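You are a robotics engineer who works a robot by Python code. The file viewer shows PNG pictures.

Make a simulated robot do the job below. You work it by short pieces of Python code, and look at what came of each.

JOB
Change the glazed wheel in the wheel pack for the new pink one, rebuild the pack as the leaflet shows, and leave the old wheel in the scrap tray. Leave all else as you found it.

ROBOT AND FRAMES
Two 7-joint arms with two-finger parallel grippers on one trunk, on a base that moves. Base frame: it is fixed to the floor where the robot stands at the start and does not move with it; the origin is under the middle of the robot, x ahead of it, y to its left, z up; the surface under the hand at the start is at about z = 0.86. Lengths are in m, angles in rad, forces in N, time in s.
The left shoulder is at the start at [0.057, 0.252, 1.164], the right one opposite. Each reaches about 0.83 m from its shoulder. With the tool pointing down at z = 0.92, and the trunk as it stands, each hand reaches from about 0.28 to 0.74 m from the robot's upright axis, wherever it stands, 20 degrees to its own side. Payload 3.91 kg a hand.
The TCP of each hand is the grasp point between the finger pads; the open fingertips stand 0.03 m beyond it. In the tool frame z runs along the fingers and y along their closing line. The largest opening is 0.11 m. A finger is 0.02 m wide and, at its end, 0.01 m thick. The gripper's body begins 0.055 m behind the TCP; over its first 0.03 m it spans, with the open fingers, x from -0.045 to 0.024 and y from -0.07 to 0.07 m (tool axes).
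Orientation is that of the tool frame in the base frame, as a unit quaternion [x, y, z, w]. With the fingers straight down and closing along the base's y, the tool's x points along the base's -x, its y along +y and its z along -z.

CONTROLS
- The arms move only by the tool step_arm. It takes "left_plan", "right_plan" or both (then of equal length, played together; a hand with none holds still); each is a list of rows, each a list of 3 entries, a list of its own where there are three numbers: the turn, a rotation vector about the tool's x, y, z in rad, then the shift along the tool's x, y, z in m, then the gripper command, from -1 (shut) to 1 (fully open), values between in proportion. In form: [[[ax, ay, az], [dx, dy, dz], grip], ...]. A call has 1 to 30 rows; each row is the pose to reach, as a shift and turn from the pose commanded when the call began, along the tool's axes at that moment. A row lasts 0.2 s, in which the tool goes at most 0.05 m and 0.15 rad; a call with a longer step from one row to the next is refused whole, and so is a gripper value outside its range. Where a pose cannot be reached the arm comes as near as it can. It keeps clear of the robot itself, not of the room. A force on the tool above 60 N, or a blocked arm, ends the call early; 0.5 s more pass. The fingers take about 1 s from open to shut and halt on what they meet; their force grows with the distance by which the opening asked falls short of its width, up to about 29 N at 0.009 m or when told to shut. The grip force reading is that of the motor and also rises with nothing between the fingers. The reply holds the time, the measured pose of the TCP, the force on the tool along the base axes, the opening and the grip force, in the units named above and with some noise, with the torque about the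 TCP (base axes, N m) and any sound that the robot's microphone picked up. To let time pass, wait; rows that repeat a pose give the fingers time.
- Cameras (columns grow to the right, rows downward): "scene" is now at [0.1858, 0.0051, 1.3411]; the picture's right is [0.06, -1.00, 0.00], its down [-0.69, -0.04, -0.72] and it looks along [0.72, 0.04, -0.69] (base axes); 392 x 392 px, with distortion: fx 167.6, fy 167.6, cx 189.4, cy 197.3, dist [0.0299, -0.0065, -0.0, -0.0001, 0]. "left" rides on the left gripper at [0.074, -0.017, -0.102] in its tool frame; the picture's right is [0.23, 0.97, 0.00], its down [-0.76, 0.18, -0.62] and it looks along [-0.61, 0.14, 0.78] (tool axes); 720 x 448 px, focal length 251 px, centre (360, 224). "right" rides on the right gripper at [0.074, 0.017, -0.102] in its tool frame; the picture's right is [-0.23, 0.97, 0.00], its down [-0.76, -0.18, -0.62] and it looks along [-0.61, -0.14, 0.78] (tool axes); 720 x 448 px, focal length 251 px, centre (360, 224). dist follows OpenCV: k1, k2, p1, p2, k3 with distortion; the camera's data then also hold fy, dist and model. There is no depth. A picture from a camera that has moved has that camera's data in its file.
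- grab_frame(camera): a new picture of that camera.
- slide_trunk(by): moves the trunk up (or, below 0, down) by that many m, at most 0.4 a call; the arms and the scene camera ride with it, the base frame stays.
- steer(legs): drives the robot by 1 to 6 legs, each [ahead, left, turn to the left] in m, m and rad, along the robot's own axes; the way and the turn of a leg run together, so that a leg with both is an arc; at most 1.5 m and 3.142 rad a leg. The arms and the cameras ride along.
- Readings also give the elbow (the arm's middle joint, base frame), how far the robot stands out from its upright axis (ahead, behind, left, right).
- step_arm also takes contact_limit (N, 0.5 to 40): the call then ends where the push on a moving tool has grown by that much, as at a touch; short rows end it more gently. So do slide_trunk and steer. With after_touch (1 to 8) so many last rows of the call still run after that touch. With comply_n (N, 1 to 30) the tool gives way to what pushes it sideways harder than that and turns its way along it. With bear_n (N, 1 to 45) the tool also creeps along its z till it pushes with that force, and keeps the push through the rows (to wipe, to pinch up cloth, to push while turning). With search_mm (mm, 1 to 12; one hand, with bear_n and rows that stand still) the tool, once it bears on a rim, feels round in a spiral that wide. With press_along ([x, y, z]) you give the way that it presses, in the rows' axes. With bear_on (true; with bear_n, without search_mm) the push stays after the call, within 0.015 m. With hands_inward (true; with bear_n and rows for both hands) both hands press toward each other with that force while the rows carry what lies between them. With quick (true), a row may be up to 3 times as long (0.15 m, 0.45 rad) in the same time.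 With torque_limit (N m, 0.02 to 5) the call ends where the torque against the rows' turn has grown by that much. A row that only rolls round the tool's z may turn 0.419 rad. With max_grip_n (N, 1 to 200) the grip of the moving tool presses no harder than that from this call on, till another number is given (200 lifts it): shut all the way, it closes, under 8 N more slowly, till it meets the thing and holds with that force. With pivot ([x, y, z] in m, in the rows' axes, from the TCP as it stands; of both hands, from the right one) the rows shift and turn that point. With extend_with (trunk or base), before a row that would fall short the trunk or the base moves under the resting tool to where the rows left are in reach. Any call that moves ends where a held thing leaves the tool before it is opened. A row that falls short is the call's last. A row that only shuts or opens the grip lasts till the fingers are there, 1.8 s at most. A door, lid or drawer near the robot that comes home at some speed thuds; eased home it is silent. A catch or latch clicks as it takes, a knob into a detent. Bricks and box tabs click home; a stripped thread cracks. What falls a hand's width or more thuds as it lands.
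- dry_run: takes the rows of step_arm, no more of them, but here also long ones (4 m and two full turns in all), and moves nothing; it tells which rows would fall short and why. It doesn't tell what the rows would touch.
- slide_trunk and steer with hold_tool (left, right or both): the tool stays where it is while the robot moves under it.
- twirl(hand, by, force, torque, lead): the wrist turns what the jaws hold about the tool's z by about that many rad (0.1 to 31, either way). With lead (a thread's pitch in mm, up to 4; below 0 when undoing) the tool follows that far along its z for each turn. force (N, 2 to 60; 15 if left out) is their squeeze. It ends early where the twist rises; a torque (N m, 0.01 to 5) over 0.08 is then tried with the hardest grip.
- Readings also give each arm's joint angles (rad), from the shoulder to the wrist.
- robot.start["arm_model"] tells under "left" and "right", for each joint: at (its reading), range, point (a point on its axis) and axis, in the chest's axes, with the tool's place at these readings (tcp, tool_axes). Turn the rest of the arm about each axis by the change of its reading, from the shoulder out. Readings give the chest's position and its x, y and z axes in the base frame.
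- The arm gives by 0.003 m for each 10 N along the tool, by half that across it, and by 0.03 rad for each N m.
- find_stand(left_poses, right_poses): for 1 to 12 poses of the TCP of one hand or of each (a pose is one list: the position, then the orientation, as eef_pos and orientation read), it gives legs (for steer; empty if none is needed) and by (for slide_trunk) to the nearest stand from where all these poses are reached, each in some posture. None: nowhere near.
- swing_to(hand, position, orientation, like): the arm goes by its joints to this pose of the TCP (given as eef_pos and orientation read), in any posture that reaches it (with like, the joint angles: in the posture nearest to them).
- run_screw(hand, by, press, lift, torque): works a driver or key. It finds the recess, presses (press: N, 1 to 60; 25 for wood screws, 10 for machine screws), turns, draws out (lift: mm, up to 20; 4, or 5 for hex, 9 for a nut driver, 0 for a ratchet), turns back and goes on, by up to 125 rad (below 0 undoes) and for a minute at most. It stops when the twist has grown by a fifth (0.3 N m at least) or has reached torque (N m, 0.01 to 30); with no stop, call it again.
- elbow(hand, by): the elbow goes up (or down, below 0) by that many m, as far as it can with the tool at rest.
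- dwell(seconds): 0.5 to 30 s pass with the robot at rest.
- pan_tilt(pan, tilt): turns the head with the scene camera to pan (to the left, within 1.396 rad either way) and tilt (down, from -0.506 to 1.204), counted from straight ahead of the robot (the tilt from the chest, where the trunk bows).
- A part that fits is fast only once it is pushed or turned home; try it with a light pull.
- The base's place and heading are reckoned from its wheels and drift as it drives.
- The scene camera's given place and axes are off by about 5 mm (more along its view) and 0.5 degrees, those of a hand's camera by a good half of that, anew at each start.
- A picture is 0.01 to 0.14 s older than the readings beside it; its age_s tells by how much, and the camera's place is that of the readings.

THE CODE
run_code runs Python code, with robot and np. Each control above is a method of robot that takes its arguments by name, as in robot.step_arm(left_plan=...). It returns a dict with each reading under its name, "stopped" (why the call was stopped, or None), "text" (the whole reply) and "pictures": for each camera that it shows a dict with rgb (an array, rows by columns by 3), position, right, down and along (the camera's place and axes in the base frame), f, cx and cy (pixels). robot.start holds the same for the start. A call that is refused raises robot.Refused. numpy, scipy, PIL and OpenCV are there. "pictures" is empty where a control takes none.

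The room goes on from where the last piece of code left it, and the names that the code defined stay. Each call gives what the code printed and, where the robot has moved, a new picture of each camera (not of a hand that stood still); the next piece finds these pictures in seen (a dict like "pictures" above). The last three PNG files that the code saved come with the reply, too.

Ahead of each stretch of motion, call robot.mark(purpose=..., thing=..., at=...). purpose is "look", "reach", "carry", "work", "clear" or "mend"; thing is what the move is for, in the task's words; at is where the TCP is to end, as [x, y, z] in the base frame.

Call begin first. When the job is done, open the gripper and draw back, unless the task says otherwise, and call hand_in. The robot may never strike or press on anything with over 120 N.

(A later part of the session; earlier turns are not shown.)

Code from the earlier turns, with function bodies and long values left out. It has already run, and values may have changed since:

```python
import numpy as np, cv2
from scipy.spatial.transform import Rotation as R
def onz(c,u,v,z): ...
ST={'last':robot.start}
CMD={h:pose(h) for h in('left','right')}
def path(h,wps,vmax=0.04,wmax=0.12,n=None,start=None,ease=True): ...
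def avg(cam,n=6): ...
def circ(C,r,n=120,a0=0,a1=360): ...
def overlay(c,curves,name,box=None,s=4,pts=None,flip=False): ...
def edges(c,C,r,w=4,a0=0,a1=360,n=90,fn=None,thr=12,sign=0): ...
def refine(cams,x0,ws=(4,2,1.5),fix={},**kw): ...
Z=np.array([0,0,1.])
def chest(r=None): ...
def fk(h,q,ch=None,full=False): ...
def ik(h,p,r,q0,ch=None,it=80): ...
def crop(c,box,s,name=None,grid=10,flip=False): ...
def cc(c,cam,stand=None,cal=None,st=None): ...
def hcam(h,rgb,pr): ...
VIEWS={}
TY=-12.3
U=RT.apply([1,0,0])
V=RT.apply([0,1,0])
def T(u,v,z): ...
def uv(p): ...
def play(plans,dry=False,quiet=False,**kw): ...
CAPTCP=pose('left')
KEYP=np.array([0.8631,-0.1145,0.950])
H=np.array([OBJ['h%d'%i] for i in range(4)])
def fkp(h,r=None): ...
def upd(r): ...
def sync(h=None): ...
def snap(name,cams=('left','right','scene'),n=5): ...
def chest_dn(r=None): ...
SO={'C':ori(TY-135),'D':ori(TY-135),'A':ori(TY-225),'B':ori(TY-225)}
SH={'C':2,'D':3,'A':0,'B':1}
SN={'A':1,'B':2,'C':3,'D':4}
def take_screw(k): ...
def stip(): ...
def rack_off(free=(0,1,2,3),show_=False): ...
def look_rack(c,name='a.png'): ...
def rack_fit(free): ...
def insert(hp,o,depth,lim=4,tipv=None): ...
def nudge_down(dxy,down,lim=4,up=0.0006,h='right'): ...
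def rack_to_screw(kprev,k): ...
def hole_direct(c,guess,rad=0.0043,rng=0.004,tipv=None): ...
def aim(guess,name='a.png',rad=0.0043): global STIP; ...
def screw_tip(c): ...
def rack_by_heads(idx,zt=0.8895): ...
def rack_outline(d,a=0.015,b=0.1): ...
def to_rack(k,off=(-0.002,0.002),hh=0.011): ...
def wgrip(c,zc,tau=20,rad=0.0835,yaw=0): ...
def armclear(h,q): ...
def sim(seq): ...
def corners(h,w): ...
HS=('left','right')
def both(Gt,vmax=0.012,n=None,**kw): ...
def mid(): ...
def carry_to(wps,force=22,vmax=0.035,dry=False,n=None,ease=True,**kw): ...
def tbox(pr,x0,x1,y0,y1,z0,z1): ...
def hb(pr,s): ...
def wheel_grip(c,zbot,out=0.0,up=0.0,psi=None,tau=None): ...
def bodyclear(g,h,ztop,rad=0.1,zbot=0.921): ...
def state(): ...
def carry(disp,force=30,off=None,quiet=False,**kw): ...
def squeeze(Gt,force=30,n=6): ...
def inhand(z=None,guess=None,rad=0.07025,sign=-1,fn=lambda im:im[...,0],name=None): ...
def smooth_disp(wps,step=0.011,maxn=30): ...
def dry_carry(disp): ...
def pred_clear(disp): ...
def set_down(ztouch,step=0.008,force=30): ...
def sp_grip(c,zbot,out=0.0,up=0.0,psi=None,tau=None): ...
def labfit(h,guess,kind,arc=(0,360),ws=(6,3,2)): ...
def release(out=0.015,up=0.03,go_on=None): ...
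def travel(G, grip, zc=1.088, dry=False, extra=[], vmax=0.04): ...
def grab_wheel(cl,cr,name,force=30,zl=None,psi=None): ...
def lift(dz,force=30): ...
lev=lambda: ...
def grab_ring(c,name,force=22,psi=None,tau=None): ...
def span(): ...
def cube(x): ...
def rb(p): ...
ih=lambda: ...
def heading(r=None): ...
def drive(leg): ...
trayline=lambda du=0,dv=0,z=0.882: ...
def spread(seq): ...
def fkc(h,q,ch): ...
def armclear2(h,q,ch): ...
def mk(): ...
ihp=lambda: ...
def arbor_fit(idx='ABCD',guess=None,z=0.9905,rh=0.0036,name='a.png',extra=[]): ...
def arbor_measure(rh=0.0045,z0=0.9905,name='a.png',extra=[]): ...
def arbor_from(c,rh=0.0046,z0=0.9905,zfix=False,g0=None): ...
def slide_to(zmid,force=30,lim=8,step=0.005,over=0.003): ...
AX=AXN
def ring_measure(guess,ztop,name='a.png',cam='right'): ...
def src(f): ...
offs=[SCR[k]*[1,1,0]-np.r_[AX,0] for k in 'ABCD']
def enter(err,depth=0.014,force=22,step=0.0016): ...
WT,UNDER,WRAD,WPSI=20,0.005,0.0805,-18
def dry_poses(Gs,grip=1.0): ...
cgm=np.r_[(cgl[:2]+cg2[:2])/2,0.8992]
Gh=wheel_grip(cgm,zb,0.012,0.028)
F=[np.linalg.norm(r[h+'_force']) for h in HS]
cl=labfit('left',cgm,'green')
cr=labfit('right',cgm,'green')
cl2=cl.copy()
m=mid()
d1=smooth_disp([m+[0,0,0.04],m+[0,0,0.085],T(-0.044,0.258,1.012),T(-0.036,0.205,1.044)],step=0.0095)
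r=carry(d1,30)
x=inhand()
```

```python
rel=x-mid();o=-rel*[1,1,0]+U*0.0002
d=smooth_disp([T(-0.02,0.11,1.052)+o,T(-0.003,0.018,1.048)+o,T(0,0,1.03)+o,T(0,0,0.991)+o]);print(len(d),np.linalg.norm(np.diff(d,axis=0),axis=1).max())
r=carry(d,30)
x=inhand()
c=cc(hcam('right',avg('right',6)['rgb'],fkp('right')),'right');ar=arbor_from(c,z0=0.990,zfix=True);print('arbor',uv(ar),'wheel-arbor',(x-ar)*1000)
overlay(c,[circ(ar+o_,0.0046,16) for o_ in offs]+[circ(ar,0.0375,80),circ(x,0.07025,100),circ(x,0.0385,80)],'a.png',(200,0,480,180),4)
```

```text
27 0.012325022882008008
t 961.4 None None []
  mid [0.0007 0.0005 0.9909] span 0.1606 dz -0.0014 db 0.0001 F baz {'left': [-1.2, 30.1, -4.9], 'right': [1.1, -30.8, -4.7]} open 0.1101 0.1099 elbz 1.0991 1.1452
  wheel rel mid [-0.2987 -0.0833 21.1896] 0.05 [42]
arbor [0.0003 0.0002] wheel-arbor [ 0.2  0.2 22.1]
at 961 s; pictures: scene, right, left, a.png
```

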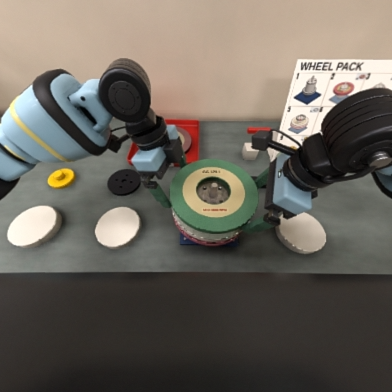

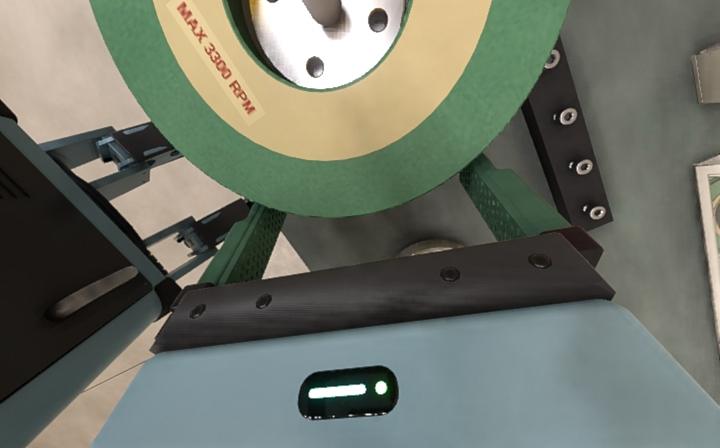

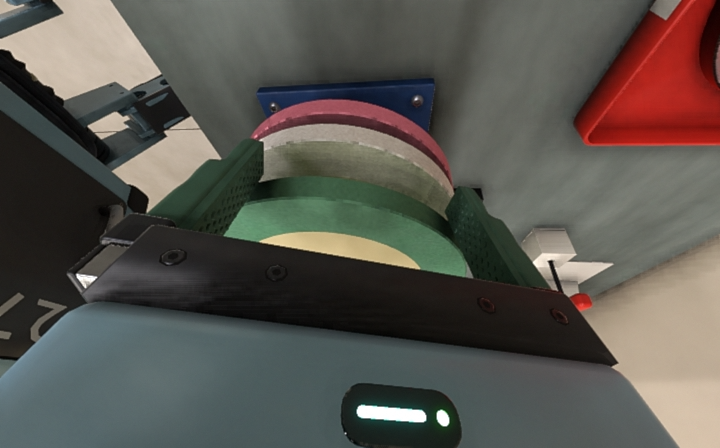

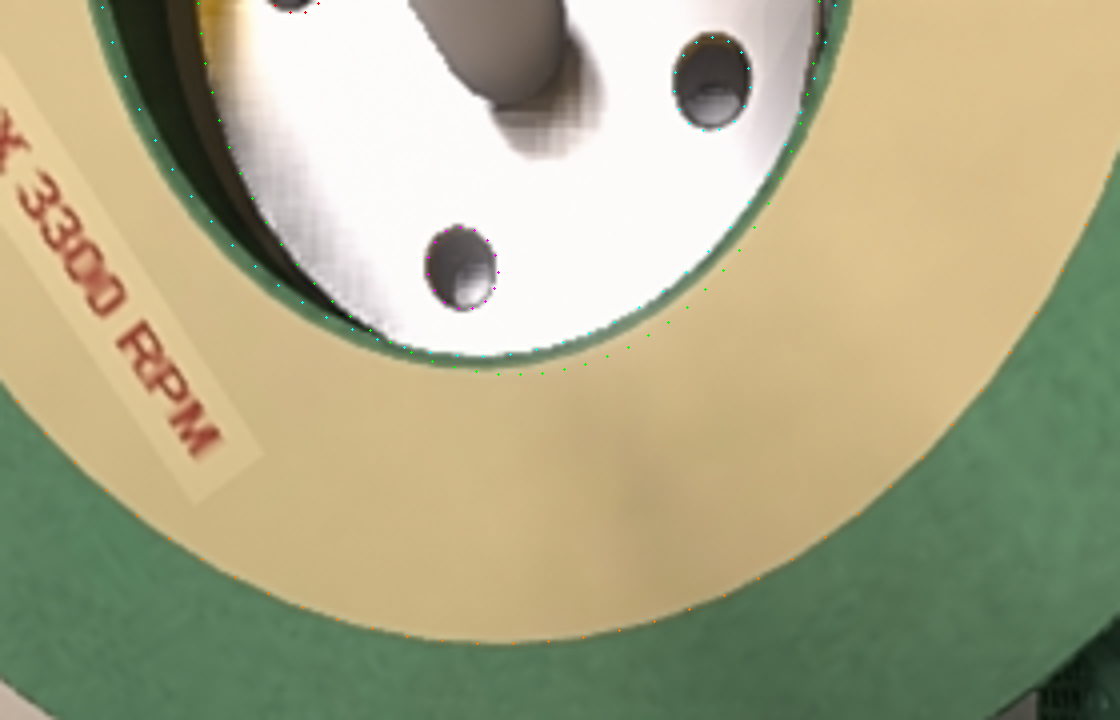

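```python
r=enter(x-ar,0.013,30)
if not r['stopped']:
    r=carry([-Z*d_ for d_ in np.arange(1,9)*0.0014]+[-Z*0.0112],30,contact_limit=9)
x=inhand();print(x[2])
```

```text
t 963.7 None None []
  mid [0.0005 0.0003 0.9778] span 0.1603 dz 0.0001 db -0.0002 F baz {'left': [-0.2, 30.1, -4.8], 'right': [1.0, -30.5, -5.1]} open 0.1102 0.11 elbz 1.0915 1.1363
t 965.8 stopped in row 8 (left hand): the force on the tool changed by as much as was asked; the commanded pose now lies on the row's line, as far along as the tool got None []
  mid [0.0001 0.0001 0.972 ] span 0.1608 dz 0.0014 db 0.0003 F baz {'left': [0.3, 1.5, 0.4], 'right': [-0.2, -1.4, -0.6]} open 0.1097 0.1098 elbz 1.0891 1.1322
  wheel rel mid [-0.3052 -0.1596 21.4629] 0.04 [41]
0.9935
at 966 s; pictures: scene, right, left
```

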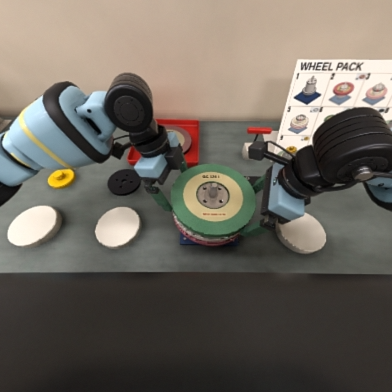

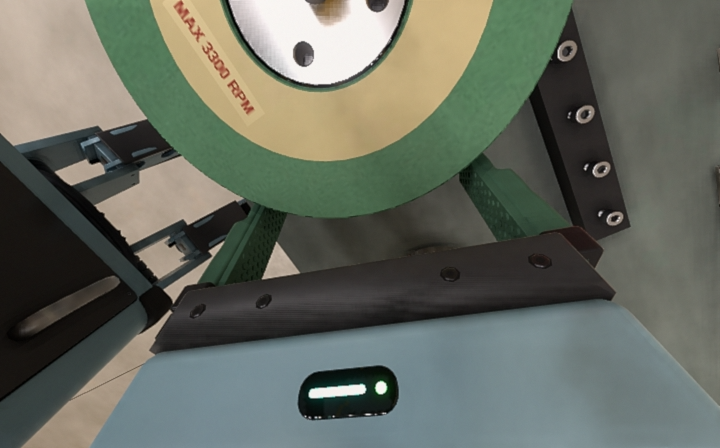

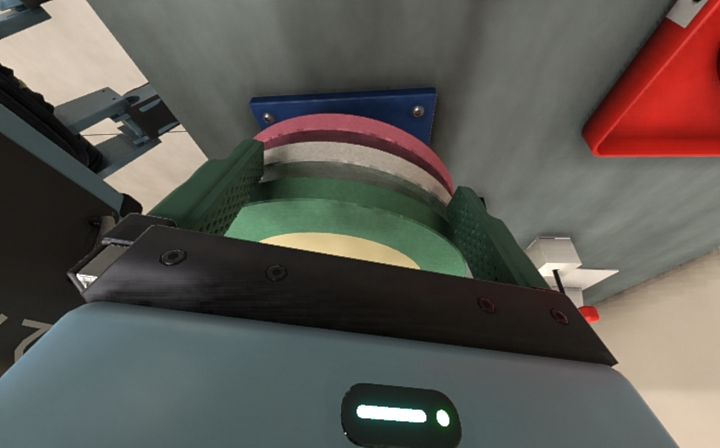

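```python
c=cc(hcam('right',avg('right',6)['rgb'],fkp('right')),'right');ar=arbor_from(c,z0=0.9908,zfix=True);xg=inhand();print('green-arbor',(xg-ar)*1000)
cL=cc(VIEWS['Lfl'][0],'left')
F0=T(0.1343,0.2827,0.872)
crop(cL,(455,0,625,120),7,'a.png')
def holes_of(c,ang,r=0.026): return [np.array(c)+r*(np.cos(np.radians(ang+90*k))*U+np.sin(np.radians(ang+90*k))*V) for k in range(4)]
overlay(cL,[circ(F0,0.055,120),circ(F0,0.0085,30)]+[circ(p,0.0045,16) for p in holes_of(F0,81)],'b.png',(455,0,625,120),7)
for psi in(12,18,24):
    print('psi',psi)
    for h in HS:
        q=np.array(ST['last'][h+'_joint angles']);out=[]
        seq=[{h:(CMD[h][0]+[0,0,0.07],CMD[h][1])},sp_grip(T(0.06,0.14,0),1.05,0.01,psi=psi/2),sp_grip(F0,1.04,0.01,psi=psi),sp_grip(F0,0.95,0.01,psi=psi),sp_grip(F0,0.8595,psi=psi),sp_grip(T(0.105,0.22,0),0.99,psi=psi),sp_grip(T(0.06,0.125,0),1.04,psi=psi),sp_grip(T(0,0,0),1.04,psi=psi),sp_grip(T(0,0,0),0.995,psi=psi),sp_grip(T(0,0,0),0.995,psi=psi-36)]
        for i,g in enumerate(seq):
            q,er,el=ik(h,g[h][0],g[h][1],q)
            if i in(4,7,9): print(' ',h,i,q.round(2),np.round(er,4),armclear(h,q)[0],bodyclear(g[h],h,0.993))
```

```text
wheel rel mid [-0.3052 -0.1596 21.4629] 0.04 [41]
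green-arbor [ 0.2 -0.4  2.7]
psi 12
  left 4 [ 1.53  0.89 -1.2   1.66  1.39 -1.48 -0.67] 0.0 0.235 0.2228
  left 7 [ 1.88  0.29 -1.18  1.98  1.58 -1.79  0.29] 0.0 0.177 0.1072
  left 9 [ 1.82  0.28 -1.25  1.8   1.56 -1.74 -0.51] 0.0 0.137 0.0623
  right 4 [ 1.81 -0.38 -1.57  0.56 -1.6   1.35 -0.83] 0.0032 0.011 0.099
  right 7 [ 2.04  0.67 -1.34  2.05 -1.35  1.64 -0.35] 0.0001 0.179 0.1072
  right 9 [ 1.99  0.7  -1.42  2.27 -1.53  1.55  0.44] 0.0 0.137 0.0623
psi 18
  left 4 [ 1.52  0.91 -1.2   1.71  1.38 -1.47 -0.54] 0.0 0.23 0.2166
  left 7 [ 1.89  0.28 -1.18  2.01  1.57 -1.79  0.42] 0.0 0.177 0.1072
  left 9 [ 1.82  0.29 -1.25  1.85  1.55 -1.73 -0.38] 0.0 0.137 0.0623
  right 4 [ 1.81 -0.38 -1.57  0.54 -1.58  1.36 -0.95] 0.0099 0.012 0.1018
  right 7 [ 2.04  0.66 -1.35  2.01 -1.34  1.64 -0.48] 0.0001 0.179 0.1072
  right 9 [ 2.    0.71 -1.42  2.25 -1.51  1.54  0.3 ] 0.0 0.137 0.0623
psi 24
  left 4 [ 1.52  0.92 -1.21  1.75  1.36 -1.46 -0.41] 0.0 0.224 0.2072
  left 7 [ 1.89  0.28 -1.19  2.03  1.56 -1.8   0.55] 0.0 0.177 0.1072
  left 9 [ 1.82  0.31 -1.25  1.88  1.54 -1.72 -0.25] 0.0 0.137 0.0623
  right 4 [ 1.81 -0.38 -1.57  0.53 -1.57  1.36 -1.07] 0.0171 0.012 0.1038
  right 7 [ 2.04  0.64 -1.35  1.98 -1.34  1.65 -0.6 ] 0.0001 0.179 0.1072
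  right 9 [ 2.    0.72 -1.42  2.22 -1.5   1.53  0.17] 0.0 0.137 0.0623
at 966 s; pictures: a.png, b.png
```

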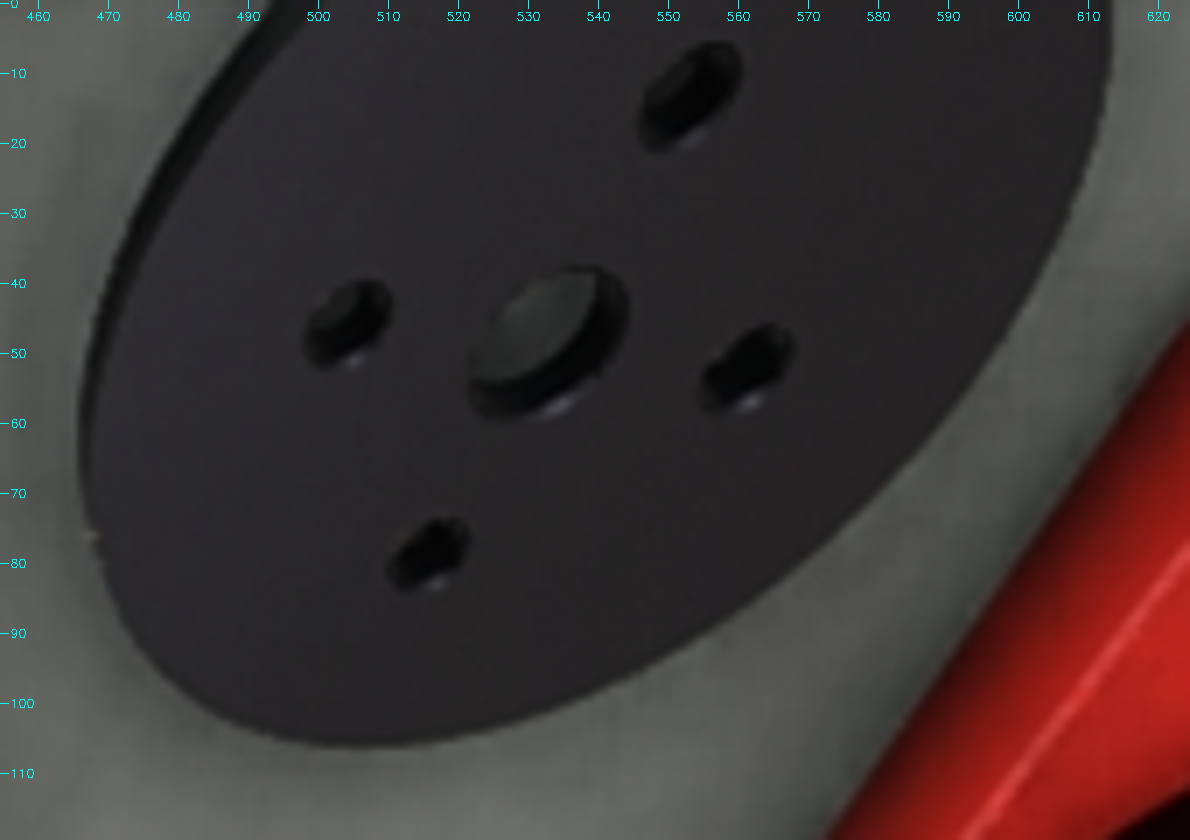

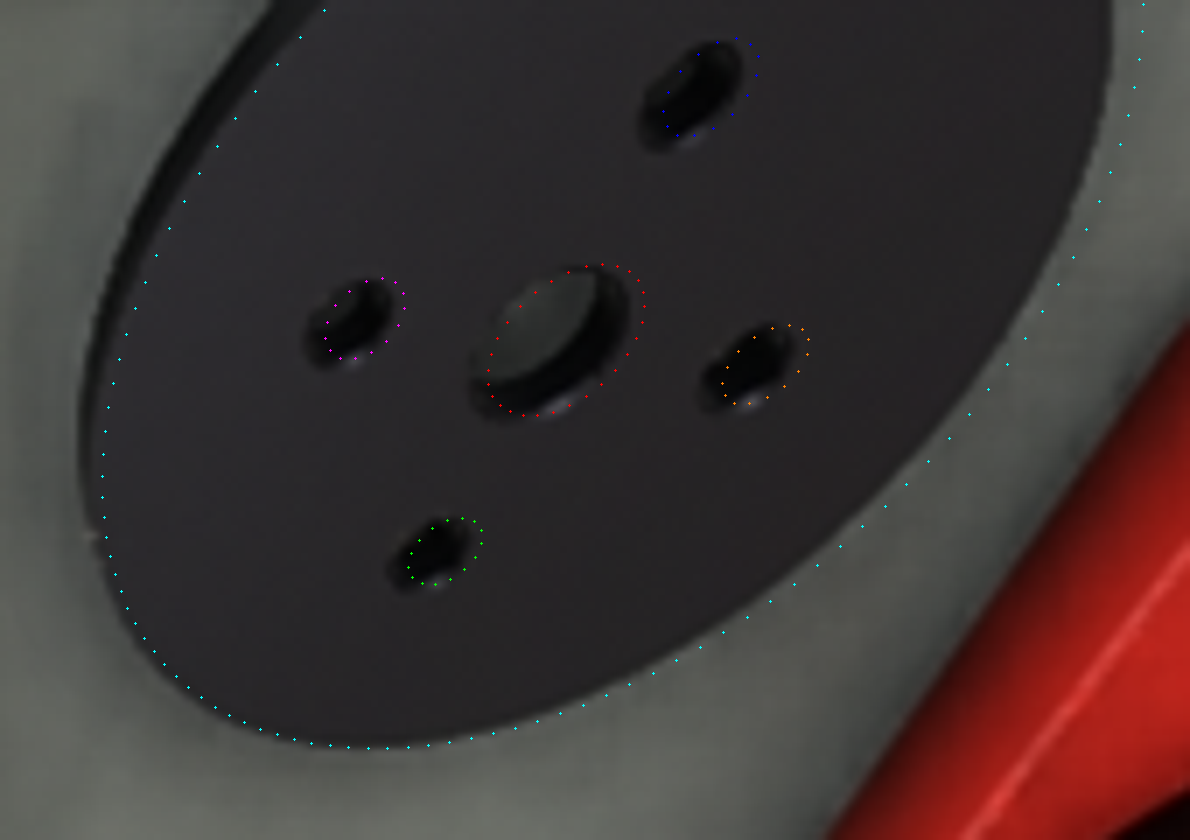

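```python
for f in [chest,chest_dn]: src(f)
F0=T(0.1318,0.2820,0.872)
bx=np.array([*ST['last']['robot x, y, heading'][:2],0]);print(uv(bx),np.degrees(heading())-TY)
def chest_at(du,dv,dth,dz=0):
    cp,cR=chest();Rz=R.from_euler('z',dth,degrees=True).as_matrix();return bx+du*U+dv*V+Rz@(cp-bx)+dz*Z,Rz@cR
def aclear(h,q,ch):
    P_,RR,pts,axs=fk(h,q,ch,True);seg=np.vstack([np.linspace(pts[1],pts[3],15),np.linspace(pts[3],pts[5],15)])
    rr=np.linalg.norm(seg[:,:2]-AX,axis=1)
    ds=np.hypot(np.maximum(rr-0.008,0),seg[:,2]-1.028);dw=np.hypot(np.maximum(rr-0.1,0),seg[:,2]-0.993)
    return round(min(ds.min(),dw.min())-0.068,3)
for st in[(0,0.07,0),(0,0.10,0),(0,0.13,0),(0.02,0.10,0),(0.03,0.08,0),(0,0.07,8),(0,0.0,15),(0.02,0.0,15),(0.02,0.04,10)]:
    ch=chest_at(*st);print('stand',st)
    for psi in(18,):
      for h in HS:
        q=np.array(ST['last'][h+'_joint angles']);out=[]
        seq=[{h:(CMD[h][0]+[0,0,0.07],CMD[h][1])},sp_grip(T(0.06,0.14,0),1.05,0.01,psi=psi/2),sp_grip(F0,1.04,0.01,psi=psi),sp_grip(F0,0.95,0.01,psi=psi),sp_grip(F0,0.8595,psi=psi),sp_grip(T(0.105,0.22,0),0.99,psi=psi),sp_grip(T(0.06,0.125,0),1.04,psi=psi),sp_grip(T(0,0,0),1.04,psi=psi),sp_grip(T(0,0,0),0.995,psi=psi),sp_grip(T(0,0,0),0.995,psi=psi-36)]
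        for i,g in enumerate(seq):
            q,er,el=ik(h,g[h][0],g[h][1],q,ch)
            if i in(4,9): print('  ',h,i,q.round(2),np.round(er,4),aclear(h,q,ch))
```

```text
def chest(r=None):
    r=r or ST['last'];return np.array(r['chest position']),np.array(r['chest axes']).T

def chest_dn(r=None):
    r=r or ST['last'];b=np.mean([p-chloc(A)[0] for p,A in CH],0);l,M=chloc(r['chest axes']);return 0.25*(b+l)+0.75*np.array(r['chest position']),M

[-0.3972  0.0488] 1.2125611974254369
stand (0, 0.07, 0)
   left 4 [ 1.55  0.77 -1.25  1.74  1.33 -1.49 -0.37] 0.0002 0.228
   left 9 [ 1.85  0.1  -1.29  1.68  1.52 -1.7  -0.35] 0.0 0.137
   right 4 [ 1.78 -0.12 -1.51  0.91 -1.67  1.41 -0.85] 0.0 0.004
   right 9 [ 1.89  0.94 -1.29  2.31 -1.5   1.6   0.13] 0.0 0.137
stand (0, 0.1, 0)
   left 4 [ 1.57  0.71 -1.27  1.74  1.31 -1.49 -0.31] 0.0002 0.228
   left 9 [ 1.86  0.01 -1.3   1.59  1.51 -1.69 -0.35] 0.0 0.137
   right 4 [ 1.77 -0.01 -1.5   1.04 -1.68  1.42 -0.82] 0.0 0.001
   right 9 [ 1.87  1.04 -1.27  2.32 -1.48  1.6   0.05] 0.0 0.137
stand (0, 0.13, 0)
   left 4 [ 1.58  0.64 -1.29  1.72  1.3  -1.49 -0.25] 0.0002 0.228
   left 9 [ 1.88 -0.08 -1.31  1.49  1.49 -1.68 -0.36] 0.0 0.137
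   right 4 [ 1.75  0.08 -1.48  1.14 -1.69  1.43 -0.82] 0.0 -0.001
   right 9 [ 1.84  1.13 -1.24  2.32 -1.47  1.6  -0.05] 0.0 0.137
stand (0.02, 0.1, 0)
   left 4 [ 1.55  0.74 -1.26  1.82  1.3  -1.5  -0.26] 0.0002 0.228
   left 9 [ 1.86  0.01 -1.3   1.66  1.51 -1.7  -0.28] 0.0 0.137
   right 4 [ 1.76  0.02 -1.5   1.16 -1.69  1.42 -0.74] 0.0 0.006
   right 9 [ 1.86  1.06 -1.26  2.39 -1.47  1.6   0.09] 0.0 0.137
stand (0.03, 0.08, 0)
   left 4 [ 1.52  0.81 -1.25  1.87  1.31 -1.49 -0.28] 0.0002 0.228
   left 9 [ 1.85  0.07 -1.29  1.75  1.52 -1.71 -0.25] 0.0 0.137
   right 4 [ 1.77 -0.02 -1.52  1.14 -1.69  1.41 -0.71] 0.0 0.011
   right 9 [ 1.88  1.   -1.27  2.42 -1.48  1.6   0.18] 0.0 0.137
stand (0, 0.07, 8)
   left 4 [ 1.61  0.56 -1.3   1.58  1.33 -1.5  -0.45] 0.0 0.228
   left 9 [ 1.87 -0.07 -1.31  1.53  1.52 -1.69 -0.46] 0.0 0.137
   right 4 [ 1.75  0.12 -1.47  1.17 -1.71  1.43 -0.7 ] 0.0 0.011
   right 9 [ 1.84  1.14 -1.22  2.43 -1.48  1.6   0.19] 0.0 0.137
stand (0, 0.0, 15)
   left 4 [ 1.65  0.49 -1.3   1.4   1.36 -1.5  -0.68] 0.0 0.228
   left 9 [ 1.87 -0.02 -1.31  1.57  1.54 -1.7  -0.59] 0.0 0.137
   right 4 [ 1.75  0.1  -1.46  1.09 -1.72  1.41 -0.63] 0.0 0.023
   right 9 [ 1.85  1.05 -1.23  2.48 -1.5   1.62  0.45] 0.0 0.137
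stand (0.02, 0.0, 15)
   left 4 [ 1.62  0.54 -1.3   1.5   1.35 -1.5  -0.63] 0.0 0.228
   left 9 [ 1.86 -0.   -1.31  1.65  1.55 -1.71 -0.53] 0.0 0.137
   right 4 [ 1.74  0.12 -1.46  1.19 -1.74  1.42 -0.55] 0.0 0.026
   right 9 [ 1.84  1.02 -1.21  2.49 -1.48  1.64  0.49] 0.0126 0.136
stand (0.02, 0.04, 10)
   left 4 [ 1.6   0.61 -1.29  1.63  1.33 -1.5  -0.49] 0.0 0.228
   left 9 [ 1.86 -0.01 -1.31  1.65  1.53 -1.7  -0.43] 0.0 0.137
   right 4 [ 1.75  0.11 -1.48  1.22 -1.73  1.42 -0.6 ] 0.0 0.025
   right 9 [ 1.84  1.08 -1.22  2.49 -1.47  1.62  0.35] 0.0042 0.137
at 966 s; pictures: none, as the robot has not moved
```

```python
def ik_j1(h,g,q0,ch,j1):
    q=np.array(q0,float)
    for i in range(40):
        q,er,el=ik(h,g[0],g[1],q,ch)
        P_,RR,pts,axs=fk(h,q,ch,True);J=np.vstack([np.cross(axs,P_-pts).T,0.3*axs.T]);n=np.linalg.svd(J)[2][-1]
        if abs(q[0]-j1)<0.005: break
        q=q+n*np.clip((j1-q[0])/n[0],-0.15,0.15)
    q,er,el=ik(h,g[0],g[1],q,ch);return q,er,el
q0=[1.77,-0.01,-1.5,1.04,-1.68,1.42,-0.82]
for st in[(0,0.07,0),(0,0.10,0),(0,0.10,5),(0,0.05,10),(0.0,0.0,15)]:
    ch=chest_at(*st)
    for psi in (18,):
      for j1 in(1.85,2.0,2.15):
        q,er,el=ik_j1('right',sp_grip(F0,0.8595,psi=psi)['right'],q0,ch,j1);print(st,psi,q.round(2),round(er,4),el.round(2),aclear('right',q,ch))
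print(SO,SH,SN,H,KEYP,CAPTCP)
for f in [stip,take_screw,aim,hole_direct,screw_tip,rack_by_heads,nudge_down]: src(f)
```

```text
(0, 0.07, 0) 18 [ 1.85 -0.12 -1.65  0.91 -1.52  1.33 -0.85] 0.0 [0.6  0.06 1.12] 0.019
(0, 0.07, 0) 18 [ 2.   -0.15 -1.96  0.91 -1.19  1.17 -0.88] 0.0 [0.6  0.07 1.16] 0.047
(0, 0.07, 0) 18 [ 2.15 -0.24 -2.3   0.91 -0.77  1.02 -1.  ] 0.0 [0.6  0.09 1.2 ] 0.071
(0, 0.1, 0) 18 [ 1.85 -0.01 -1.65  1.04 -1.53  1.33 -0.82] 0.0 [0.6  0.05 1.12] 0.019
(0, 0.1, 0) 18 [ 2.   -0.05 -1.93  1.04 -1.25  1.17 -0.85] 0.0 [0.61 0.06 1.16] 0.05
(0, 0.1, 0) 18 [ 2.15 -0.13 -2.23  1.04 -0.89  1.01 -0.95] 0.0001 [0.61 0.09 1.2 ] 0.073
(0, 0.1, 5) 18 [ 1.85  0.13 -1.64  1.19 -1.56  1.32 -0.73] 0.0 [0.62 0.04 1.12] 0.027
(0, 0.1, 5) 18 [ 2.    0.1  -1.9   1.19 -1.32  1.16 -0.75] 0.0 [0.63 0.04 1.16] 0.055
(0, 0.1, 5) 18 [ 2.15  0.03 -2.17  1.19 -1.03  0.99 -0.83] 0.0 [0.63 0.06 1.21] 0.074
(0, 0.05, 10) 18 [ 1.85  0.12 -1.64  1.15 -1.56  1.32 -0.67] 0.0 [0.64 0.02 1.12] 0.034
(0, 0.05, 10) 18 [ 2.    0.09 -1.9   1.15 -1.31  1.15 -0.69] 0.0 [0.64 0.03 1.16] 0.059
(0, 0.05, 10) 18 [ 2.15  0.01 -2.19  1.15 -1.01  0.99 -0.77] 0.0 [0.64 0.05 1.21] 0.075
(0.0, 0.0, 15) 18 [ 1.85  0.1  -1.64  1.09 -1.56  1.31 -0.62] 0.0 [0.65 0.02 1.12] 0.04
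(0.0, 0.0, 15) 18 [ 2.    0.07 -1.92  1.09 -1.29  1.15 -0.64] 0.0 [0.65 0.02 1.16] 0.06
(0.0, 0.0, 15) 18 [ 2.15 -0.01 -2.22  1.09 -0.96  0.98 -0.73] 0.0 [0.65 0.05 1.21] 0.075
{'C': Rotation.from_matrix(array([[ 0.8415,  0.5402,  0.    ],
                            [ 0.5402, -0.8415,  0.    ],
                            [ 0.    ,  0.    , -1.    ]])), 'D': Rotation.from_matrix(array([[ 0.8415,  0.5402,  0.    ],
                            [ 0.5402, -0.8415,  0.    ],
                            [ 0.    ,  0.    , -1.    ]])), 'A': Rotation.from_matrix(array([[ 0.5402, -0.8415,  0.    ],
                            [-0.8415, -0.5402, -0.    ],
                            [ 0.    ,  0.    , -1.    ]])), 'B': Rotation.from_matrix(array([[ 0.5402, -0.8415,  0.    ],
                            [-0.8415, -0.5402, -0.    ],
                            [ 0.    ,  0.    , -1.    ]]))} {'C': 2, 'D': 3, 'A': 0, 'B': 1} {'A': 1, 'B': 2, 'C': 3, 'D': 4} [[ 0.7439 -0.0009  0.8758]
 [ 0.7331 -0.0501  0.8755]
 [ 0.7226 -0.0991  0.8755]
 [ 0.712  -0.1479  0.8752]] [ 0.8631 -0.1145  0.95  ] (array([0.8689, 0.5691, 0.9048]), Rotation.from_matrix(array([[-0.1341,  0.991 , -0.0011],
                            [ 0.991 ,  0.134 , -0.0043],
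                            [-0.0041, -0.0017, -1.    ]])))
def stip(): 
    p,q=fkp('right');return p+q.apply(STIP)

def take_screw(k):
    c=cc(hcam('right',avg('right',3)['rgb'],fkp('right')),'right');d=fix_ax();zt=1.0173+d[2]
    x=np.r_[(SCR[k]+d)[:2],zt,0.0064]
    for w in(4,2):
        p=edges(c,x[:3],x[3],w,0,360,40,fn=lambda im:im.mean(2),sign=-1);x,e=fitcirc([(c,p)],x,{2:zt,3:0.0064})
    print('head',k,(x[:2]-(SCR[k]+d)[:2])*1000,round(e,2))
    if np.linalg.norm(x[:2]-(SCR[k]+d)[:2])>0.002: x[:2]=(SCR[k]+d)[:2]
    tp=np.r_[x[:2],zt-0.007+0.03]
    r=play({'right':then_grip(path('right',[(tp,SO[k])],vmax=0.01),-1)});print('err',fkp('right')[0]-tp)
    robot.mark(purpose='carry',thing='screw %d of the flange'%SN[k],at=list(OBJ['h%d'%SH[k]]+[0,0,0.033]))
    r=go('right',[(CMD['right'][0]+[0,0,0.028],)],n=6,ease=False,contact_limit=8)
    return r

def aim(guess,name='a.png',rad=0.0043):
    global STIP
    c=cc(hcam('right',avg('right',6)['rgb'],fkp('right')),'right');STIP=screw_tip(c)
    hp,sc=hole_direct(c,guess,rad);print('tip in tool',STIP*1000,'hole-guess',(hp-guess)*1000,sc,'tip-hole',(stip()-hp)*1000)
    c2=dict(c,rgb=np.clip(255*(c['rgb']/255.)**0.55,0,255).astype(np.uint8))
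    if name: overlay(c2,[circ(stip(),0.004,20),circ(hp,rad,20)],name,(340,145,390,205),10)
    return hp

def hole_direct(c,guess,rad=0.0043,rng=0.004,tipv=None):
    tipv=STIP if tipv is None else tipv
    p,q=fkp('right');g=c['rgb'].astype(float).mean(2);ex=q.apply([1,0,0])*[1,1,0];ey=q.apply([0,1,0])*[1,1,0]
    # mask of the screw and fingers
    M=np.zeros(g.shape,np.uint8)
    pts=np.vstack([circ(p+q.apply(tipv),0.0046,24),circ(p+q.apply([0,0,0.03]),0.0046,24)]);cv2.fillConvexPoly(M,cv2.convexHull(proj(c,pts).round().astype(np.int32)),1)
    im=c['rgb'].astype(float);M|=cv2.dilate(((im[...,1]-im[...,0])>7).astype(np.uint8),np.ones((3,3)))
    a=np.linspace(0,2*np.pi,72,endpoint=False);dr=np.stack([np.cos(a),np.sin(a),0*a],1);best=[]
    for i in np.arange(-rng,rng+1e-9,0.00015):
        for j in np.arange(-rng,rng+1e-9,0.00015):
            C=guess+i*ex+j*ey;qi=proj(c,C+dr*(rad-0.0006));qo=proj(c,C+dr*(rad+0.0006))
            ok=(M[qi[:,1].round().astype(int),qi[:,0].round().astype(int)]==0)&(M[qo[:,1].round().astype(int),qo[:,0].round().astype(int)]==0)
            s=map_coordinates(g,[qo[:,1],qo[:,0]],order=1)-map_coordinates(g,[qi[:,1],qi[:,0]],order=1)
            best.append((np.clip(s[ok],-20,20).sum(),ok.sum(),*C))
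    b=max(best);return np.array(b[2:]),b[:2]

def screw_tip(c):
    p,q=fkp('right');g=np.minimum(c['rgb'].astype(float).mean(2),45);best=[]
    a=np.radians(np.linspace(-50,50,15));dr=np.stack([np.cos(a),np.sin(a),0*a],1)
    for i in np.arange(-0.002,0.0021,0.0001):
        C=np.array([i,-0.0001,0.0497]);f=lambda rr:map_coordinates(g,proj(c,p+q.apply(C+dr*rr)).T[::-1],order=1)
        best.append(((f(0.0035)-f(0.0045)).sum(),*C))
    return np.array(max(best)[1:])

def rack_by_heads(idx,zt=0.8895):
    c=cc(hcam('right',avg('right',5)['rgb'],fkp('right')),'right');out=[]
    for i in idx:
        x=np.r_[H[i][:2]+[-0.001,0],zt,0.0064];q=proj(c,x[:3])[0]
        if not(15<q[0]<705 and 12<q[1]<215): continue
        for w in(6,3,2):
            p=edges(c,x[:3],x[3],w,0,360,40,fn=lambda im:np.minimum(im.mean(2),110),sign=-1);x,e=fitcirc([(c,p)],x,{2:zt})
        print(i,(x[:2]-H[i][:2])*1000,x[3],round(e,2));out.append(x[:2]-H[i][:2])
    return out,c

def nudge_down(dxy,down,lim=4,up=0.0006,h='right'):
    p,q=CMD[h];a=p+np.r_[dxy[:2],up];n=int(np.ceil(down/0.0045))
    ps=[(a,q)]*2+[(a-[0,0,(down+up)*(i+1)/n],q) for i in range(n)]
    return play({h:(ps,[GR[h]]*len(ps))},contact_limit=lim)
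at 966 s; pictures: none, as the robot has not moved
```

```python
GOFF=(xg-ar)*[1,1,0]
robot.mark(purpose='clear',thing='green wheel',at=list(fkp('right')[0]+[0,0,0.08]))
r=spread([(0.005,0.0),(0.011,0.001),(0.014,0.008),(0.015,0.022)])
F=[np.linalg.norm(r[h+'_force']) for h in HS];assert max(F)<3 and not r['stopped']
G1=sp_grip(T(0.02,0.02,0),1.062,0.035,psi=-4,tau=14)
r=play({h:path(h,[(CMD[h][0]+[0,0,0.035],CMD[h][1],0.9),(G1[h][0],G1[h][1],0.5)],vmax=0.03) for h in HS},quiet=True);print(r['stopped']);state()
g_before=labfit('right',T(0,0,0.993),'green');g_beforeL=labfit('left',T(0,0,0.993),'green')
snap('pre',('scene','right','left'))
robot.mark(purpose='reach',thing='flange',at=list(sp_grip(F0,0.8595,psi=18)['right'][0]))
r=drive([0.002,0.075,np.radians(4)])
```

```text
None None
  mid [0.0004 0.0003 0.9953] span 0.1894 dz 0.002 db 0.0009 F baz {'left': [0.2, -0.7, 0.4], 'right': [0.2, -0.2, -0.9]} open 0.1096 0.1097 elbz 1.1017 1.142
None
  mid [0.0208 0.0202 1.0659] span 0.1591 dz -0.001 db -0.041 F baz {'left': [-0.1, -0.5, 0.5], 'right': [0.2, -0.6, 0.5]} open 0.0827 0.0827 elbz 1.1481 1.1797
   right green [-0.0001  0.0001  0.9922] 0.05 [65]
   left green [ 0.0005 -0.0015  0.9932] 0.08 [69]
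970.5 None None [0.2615, 0.32, -0.122] dh 0.0701 [-0.3992  0.1261]
at 970 s; pictures: scene, right, left
```

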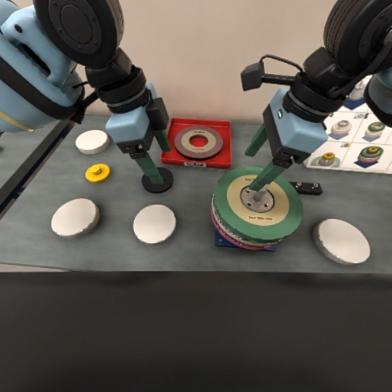

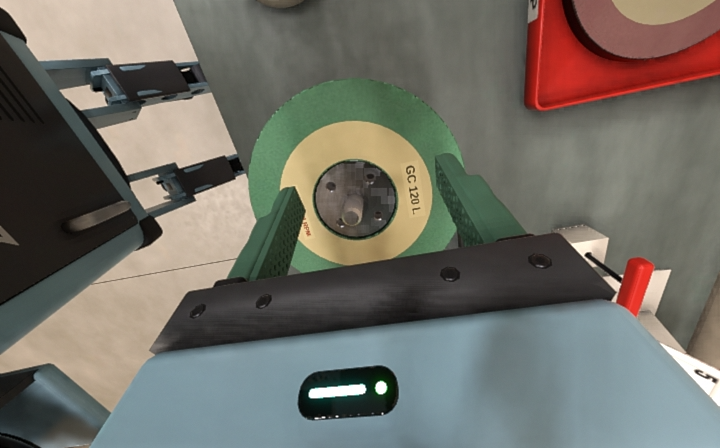

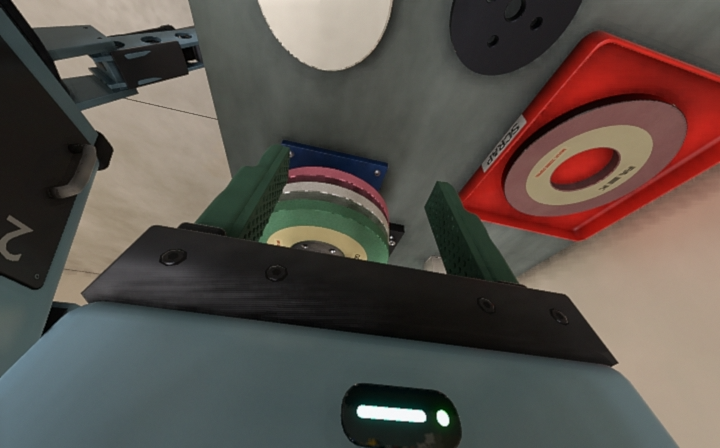

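```python
g_after=labfit('right',T(0,0,0.993),'green');print('shift',(g_after-g_before)*1000)
snap('post',('scene','right','left'))
def oldfit(c):
    x,e,n=refine([c],[*T(0.342,0.156,0.88),0.07025],ws=(8,5,3,2),fix={3:0.07025},fn=lambda im:im[...,1],sign=-1,thr=18);return np.r_[uv(x),x[2]].round(4),e,n
for k in('Lpre','Lpost'):
    try: print(k,oldfit(cc(VIEWS[k][0],'left')))
    except Exception as e: print(k,e)
c=cc(VIEWS['Rpost'][0],'right');ar=arbor_from(c,z0=0.9903,zfix=True,g0=g_after);print(uv(ar),(g_after-ar)*1000)
overlay(c,[circ(ar+o_,0.0046,16) for o_ in offs]+[circ(ar,0.0375,80),circ(ar*[1,1,0]+[0,0,1.028],0.008,24),circ(ar,0.008,24)],'a.png',(305,150,405,250),10)
print(ST['last']['right_joint angles'],ST['last']['right_elbow'],ST['last']['left_elbow'])
```

```text
right green [-0.0002 -0.0013  0.9932] 0.07 [75]
shift [-0.4 -1.3  1. ]
Lpre (array([0.3421, 0.1535, 0.877 ]), np.float64(0.07), [50])
Lpost (array([0.3426, 0.1531, 0.8782]), np.float64(0.1), [90])
[-0.0003 -0.0017] [0.2 0.4 2.9]
[1.979, 0.757, -1.213, 2.091, -1.358, 1.641, -0.11] [0.5172, -0.1776, 1.1805] [0.6716, 0.6509, 1.1509]
at 970 s; pictures: a.png
```

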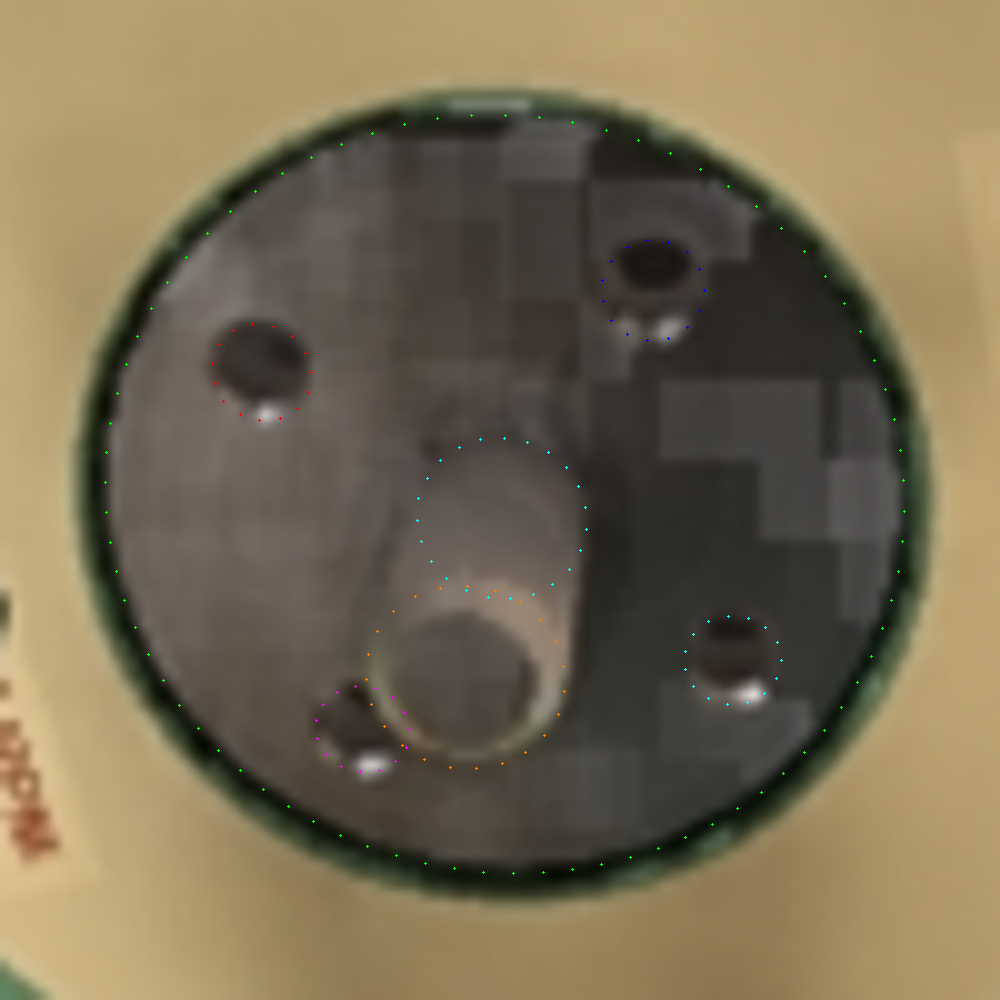

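```python
FPSI=18
Gh=sp_grip(F0,0.8595,0.009,0.016,psi=FPSI)
Ga=sp_grip(T(0.075,0.2,0),1.045,0.022,psi=10,tau=11);Gb=sp_grip(T(0.125,0.272,0),0.975,0.012,psi=FPSI)
r=upd(robot.elbow(hand='right',by=0.05));sync();print(r['stopped'],r['right_joint angles'],r['right_elbow'])
W={h:[(Ga[h][0],Ga[h][1],0.2),(Gb[h][0],Gb[h][1],0.0),(Gh[h][0],Gh[h][1],0.0)] for h in HS}
N=max(len(path(h,W[h],0.035)[0]) for h in HS);pl={h:path(h,W[h],0.035,n=N) for h in HS}
ok=True
for h in HS:
    q=np.array(ST['last'][h+'_joint angles']);mn=1;mb=1
    for p_,o_ in pl[h][0]:
        q,er,el=ik(h,p_,o_,q);mn=min(mn,armclear(h,q)[0]);mb=min(mb,bodyclear((p_,o_),h,0.993))
    print(h,N,q.round(2),er,mn,mb);ok&=mn>0.025 and mb>0.02
print([ (np.r_[uv(p_+o_.apply([0,0,0.033])),(p_+o_.apply([0,0,0.033]))[2]]).round(3).tolist() for p_,o_ in pl['right'][0]])
d=play(pl,dry=True)
```

```text
None [2.232, 0.794, -1.503, 2.091, -1.257, 1.459, -0.159] [0.5034, -0.1857, 1.2325]
left 12 [ 1.61  0.68 -1.26  1.67  1.35 -1.52 -0.41] 0.00015220736923238405 0.241 0.1858
right 12 [ 1.91  0.04 -1.69  1.08 -1.47  1.31 -0.77] 7.637235104238374e-06 0.04 0.0921
[[0.027, 0.042, 1.062], [0.043, 0.062, 1.06], [0.063, 0.088, 1.055], [0.082, 0.113, 1.048], [0.1, 0.138, 1.039], [0.12, 0.166, 1.022], [0.136, 0.19, 1.001], [0.146, 0.206, 0.977], [0.149, 0.212, 0.95], [0.151, 0.217, 0.917], [0.152, 0.219, 0.889], [0.152, 0.219, 0.875]]
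every row is in reach
at 971 s; pictures: scene
```

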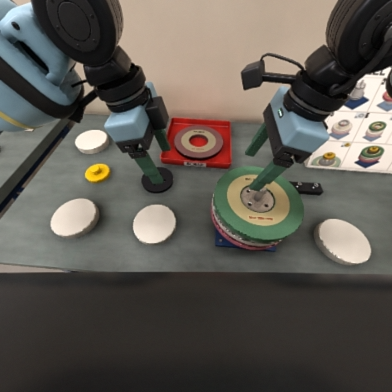

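```python
c=cc(VIEWS['Rpost'][0],'right');print([uv(onz(c,*p,z)).round(3) for p in((526,104),(527,50)) for z in(0.86,0.885)])
r=play(pl,quiet=True);print(r['stopped'],r.get('heard'));ST['psi']=FPSI;state()
print([armclear(h,np.array(ST['last'][h+'_joint angles']))[0] for h in HS],ST['last']['right_joint angles'])
c=cc(hcam('right',avg('right',8)['rgb'],fkp('right')),'right')
def bright(c,g=0.5): return dict(c,rgb=np.clip(255*(c['rgb']/255.)**g,0,255).astype(np.uint8))
overlay(bright(c),[circ(F0,0.055,120),circ(F0,0.0085,30)]+[circ(p,0.0045,16) for p in holes_of(F0,81)],'a.png',(200,0,480,200),4)
```

```text
[array([0.214, 0.035]), array([0.202, 0.038]), array([0.213, 0.092]), array([0.201, 0.091])]
None None
  mid [0.1314 0.2825 0.8789] span 0.113 dz -0.0007 db -0.0014 F baz {'left': [0.4, -0.5, 0.4], 'right': [0.9, -0.7, 0.2]} open 0.0555 0.0552 elbz 1.0718 1.1405
[np.float64(0.24), np.float64(0.039)] [1.897, 0.044, -1.676, 1.084, -1.484, 1.321, -0.764]
at 974 s; pictures: scene, right, left, a.png
```

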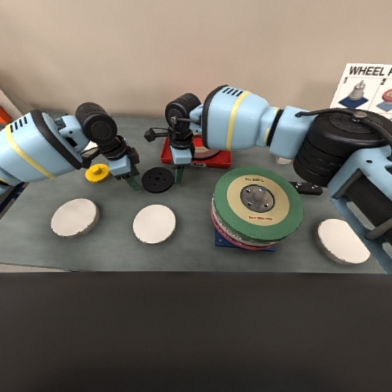

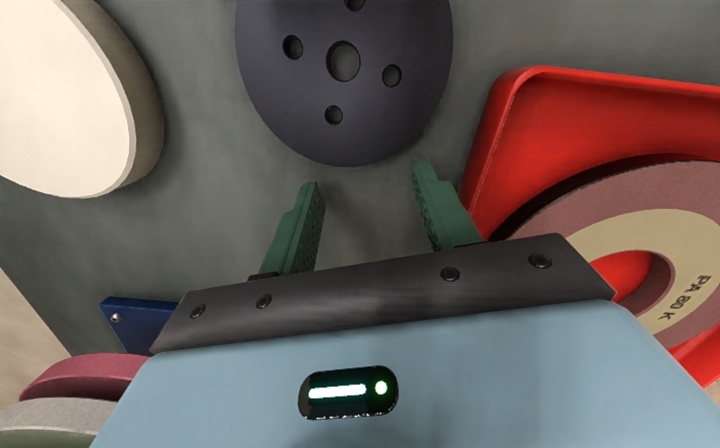

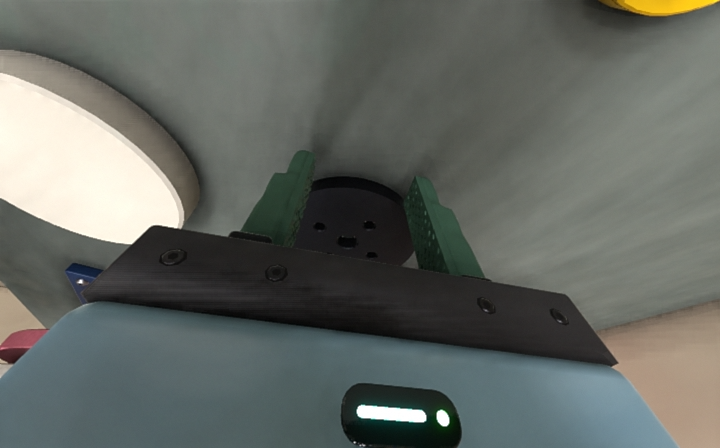

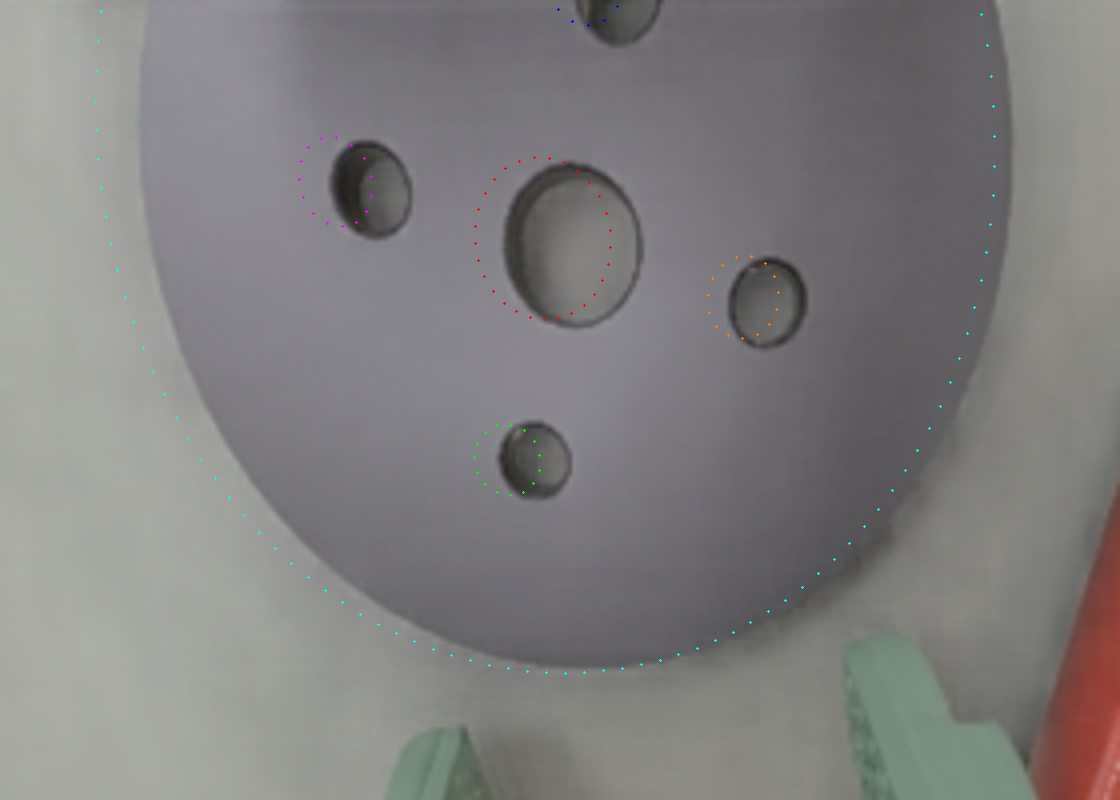

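```python
from scipy.optimize import least_squares
def flange_fit(c,x0,ang,zfix=None,rim=True,verbose=True,rh=0.005,rc=0.0086):
    # x: centre xyz, hole angle, rim radius, hole radius, centre-hole radius
    x=np.r_[x0,ang,0.055,rh,rc];cb=bright(c)
    for w in(5,3,2):
        ob=[]
        if rim: ob.append((None,edges(cb,x[:3],x[4],w*1.5,160,360,90,thr=10)))
        for k,p in enumerate(holes_of(x[:3],x[3])): ob.append((k,edges(cb,p,x[5],w*0.8,0,360,36,fn=lambda im:im.mean(2),sign=1,thr=8)))
        ob.append((9,edges(cb,x[:3],x[6],w*0.8,0,360,48,fn=lambda im:im.mean(2),sign=1,thr=8)))
        def res(y):
            o=[]
            for k,P_ in ob:
                if len(P_)==0: continue
                X=np.array([onz(c,*q,y[2]) for q in P_]);C,r_=(y[:3],y[4]) if k is None else (y[:3],y[6]) if k==9 else (holes_of(y[:3],y[3])[k],y[5])
                o+=list((np.linalg.norm(X[:,:2]-C[:2],axis=1)-r_)*1000)
            if zfix: o.append((y[2]-zfix)*1e5)
            return np.array(o)
        s=least_squares(res,x,loss='soft_l1',f_scale=0.15,x_scale=[1e-3]*3+[1,1e-3,1e-3,1e-3]);x=s.x
    if verbose: print('  flange',np.r_[uv(x[:3]),x[2:]].round(4),'rms',np.sqrt(np.mean(s.fun**2)).round(3),[len(p) for k,p in ob])
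    return x
def flange_show(c,x,name,box=(200,0,480,200),s=4,extra=[]): overlay(bright(c),[circ(x[:3],x[4],120),circ(x[:3],x[6],30)]+[circ(p,x[5],16) for p in holes_of(x[:3],x[3])]+extra,name,box,s)
g0=onz(c,343.2,61,0.872);xf=flange_fit(c,g0,81);flange_show(c,xf,'a.png')
crop(c,(400,50,560,260),5,'b.png')
c2=cc(VIEWS['Rpost'][0],'right');crop(c2,(500,0,640,130),7,'c.png')
```

```text
flange [ 0.1352  0.2817  0.868  80.8353  0.0551  0.0052  0.009 ] rms 0.175 [84, 14, 36, 36, 36, 48]
at 974 s; pictures: a.png, b.png, c.png
```

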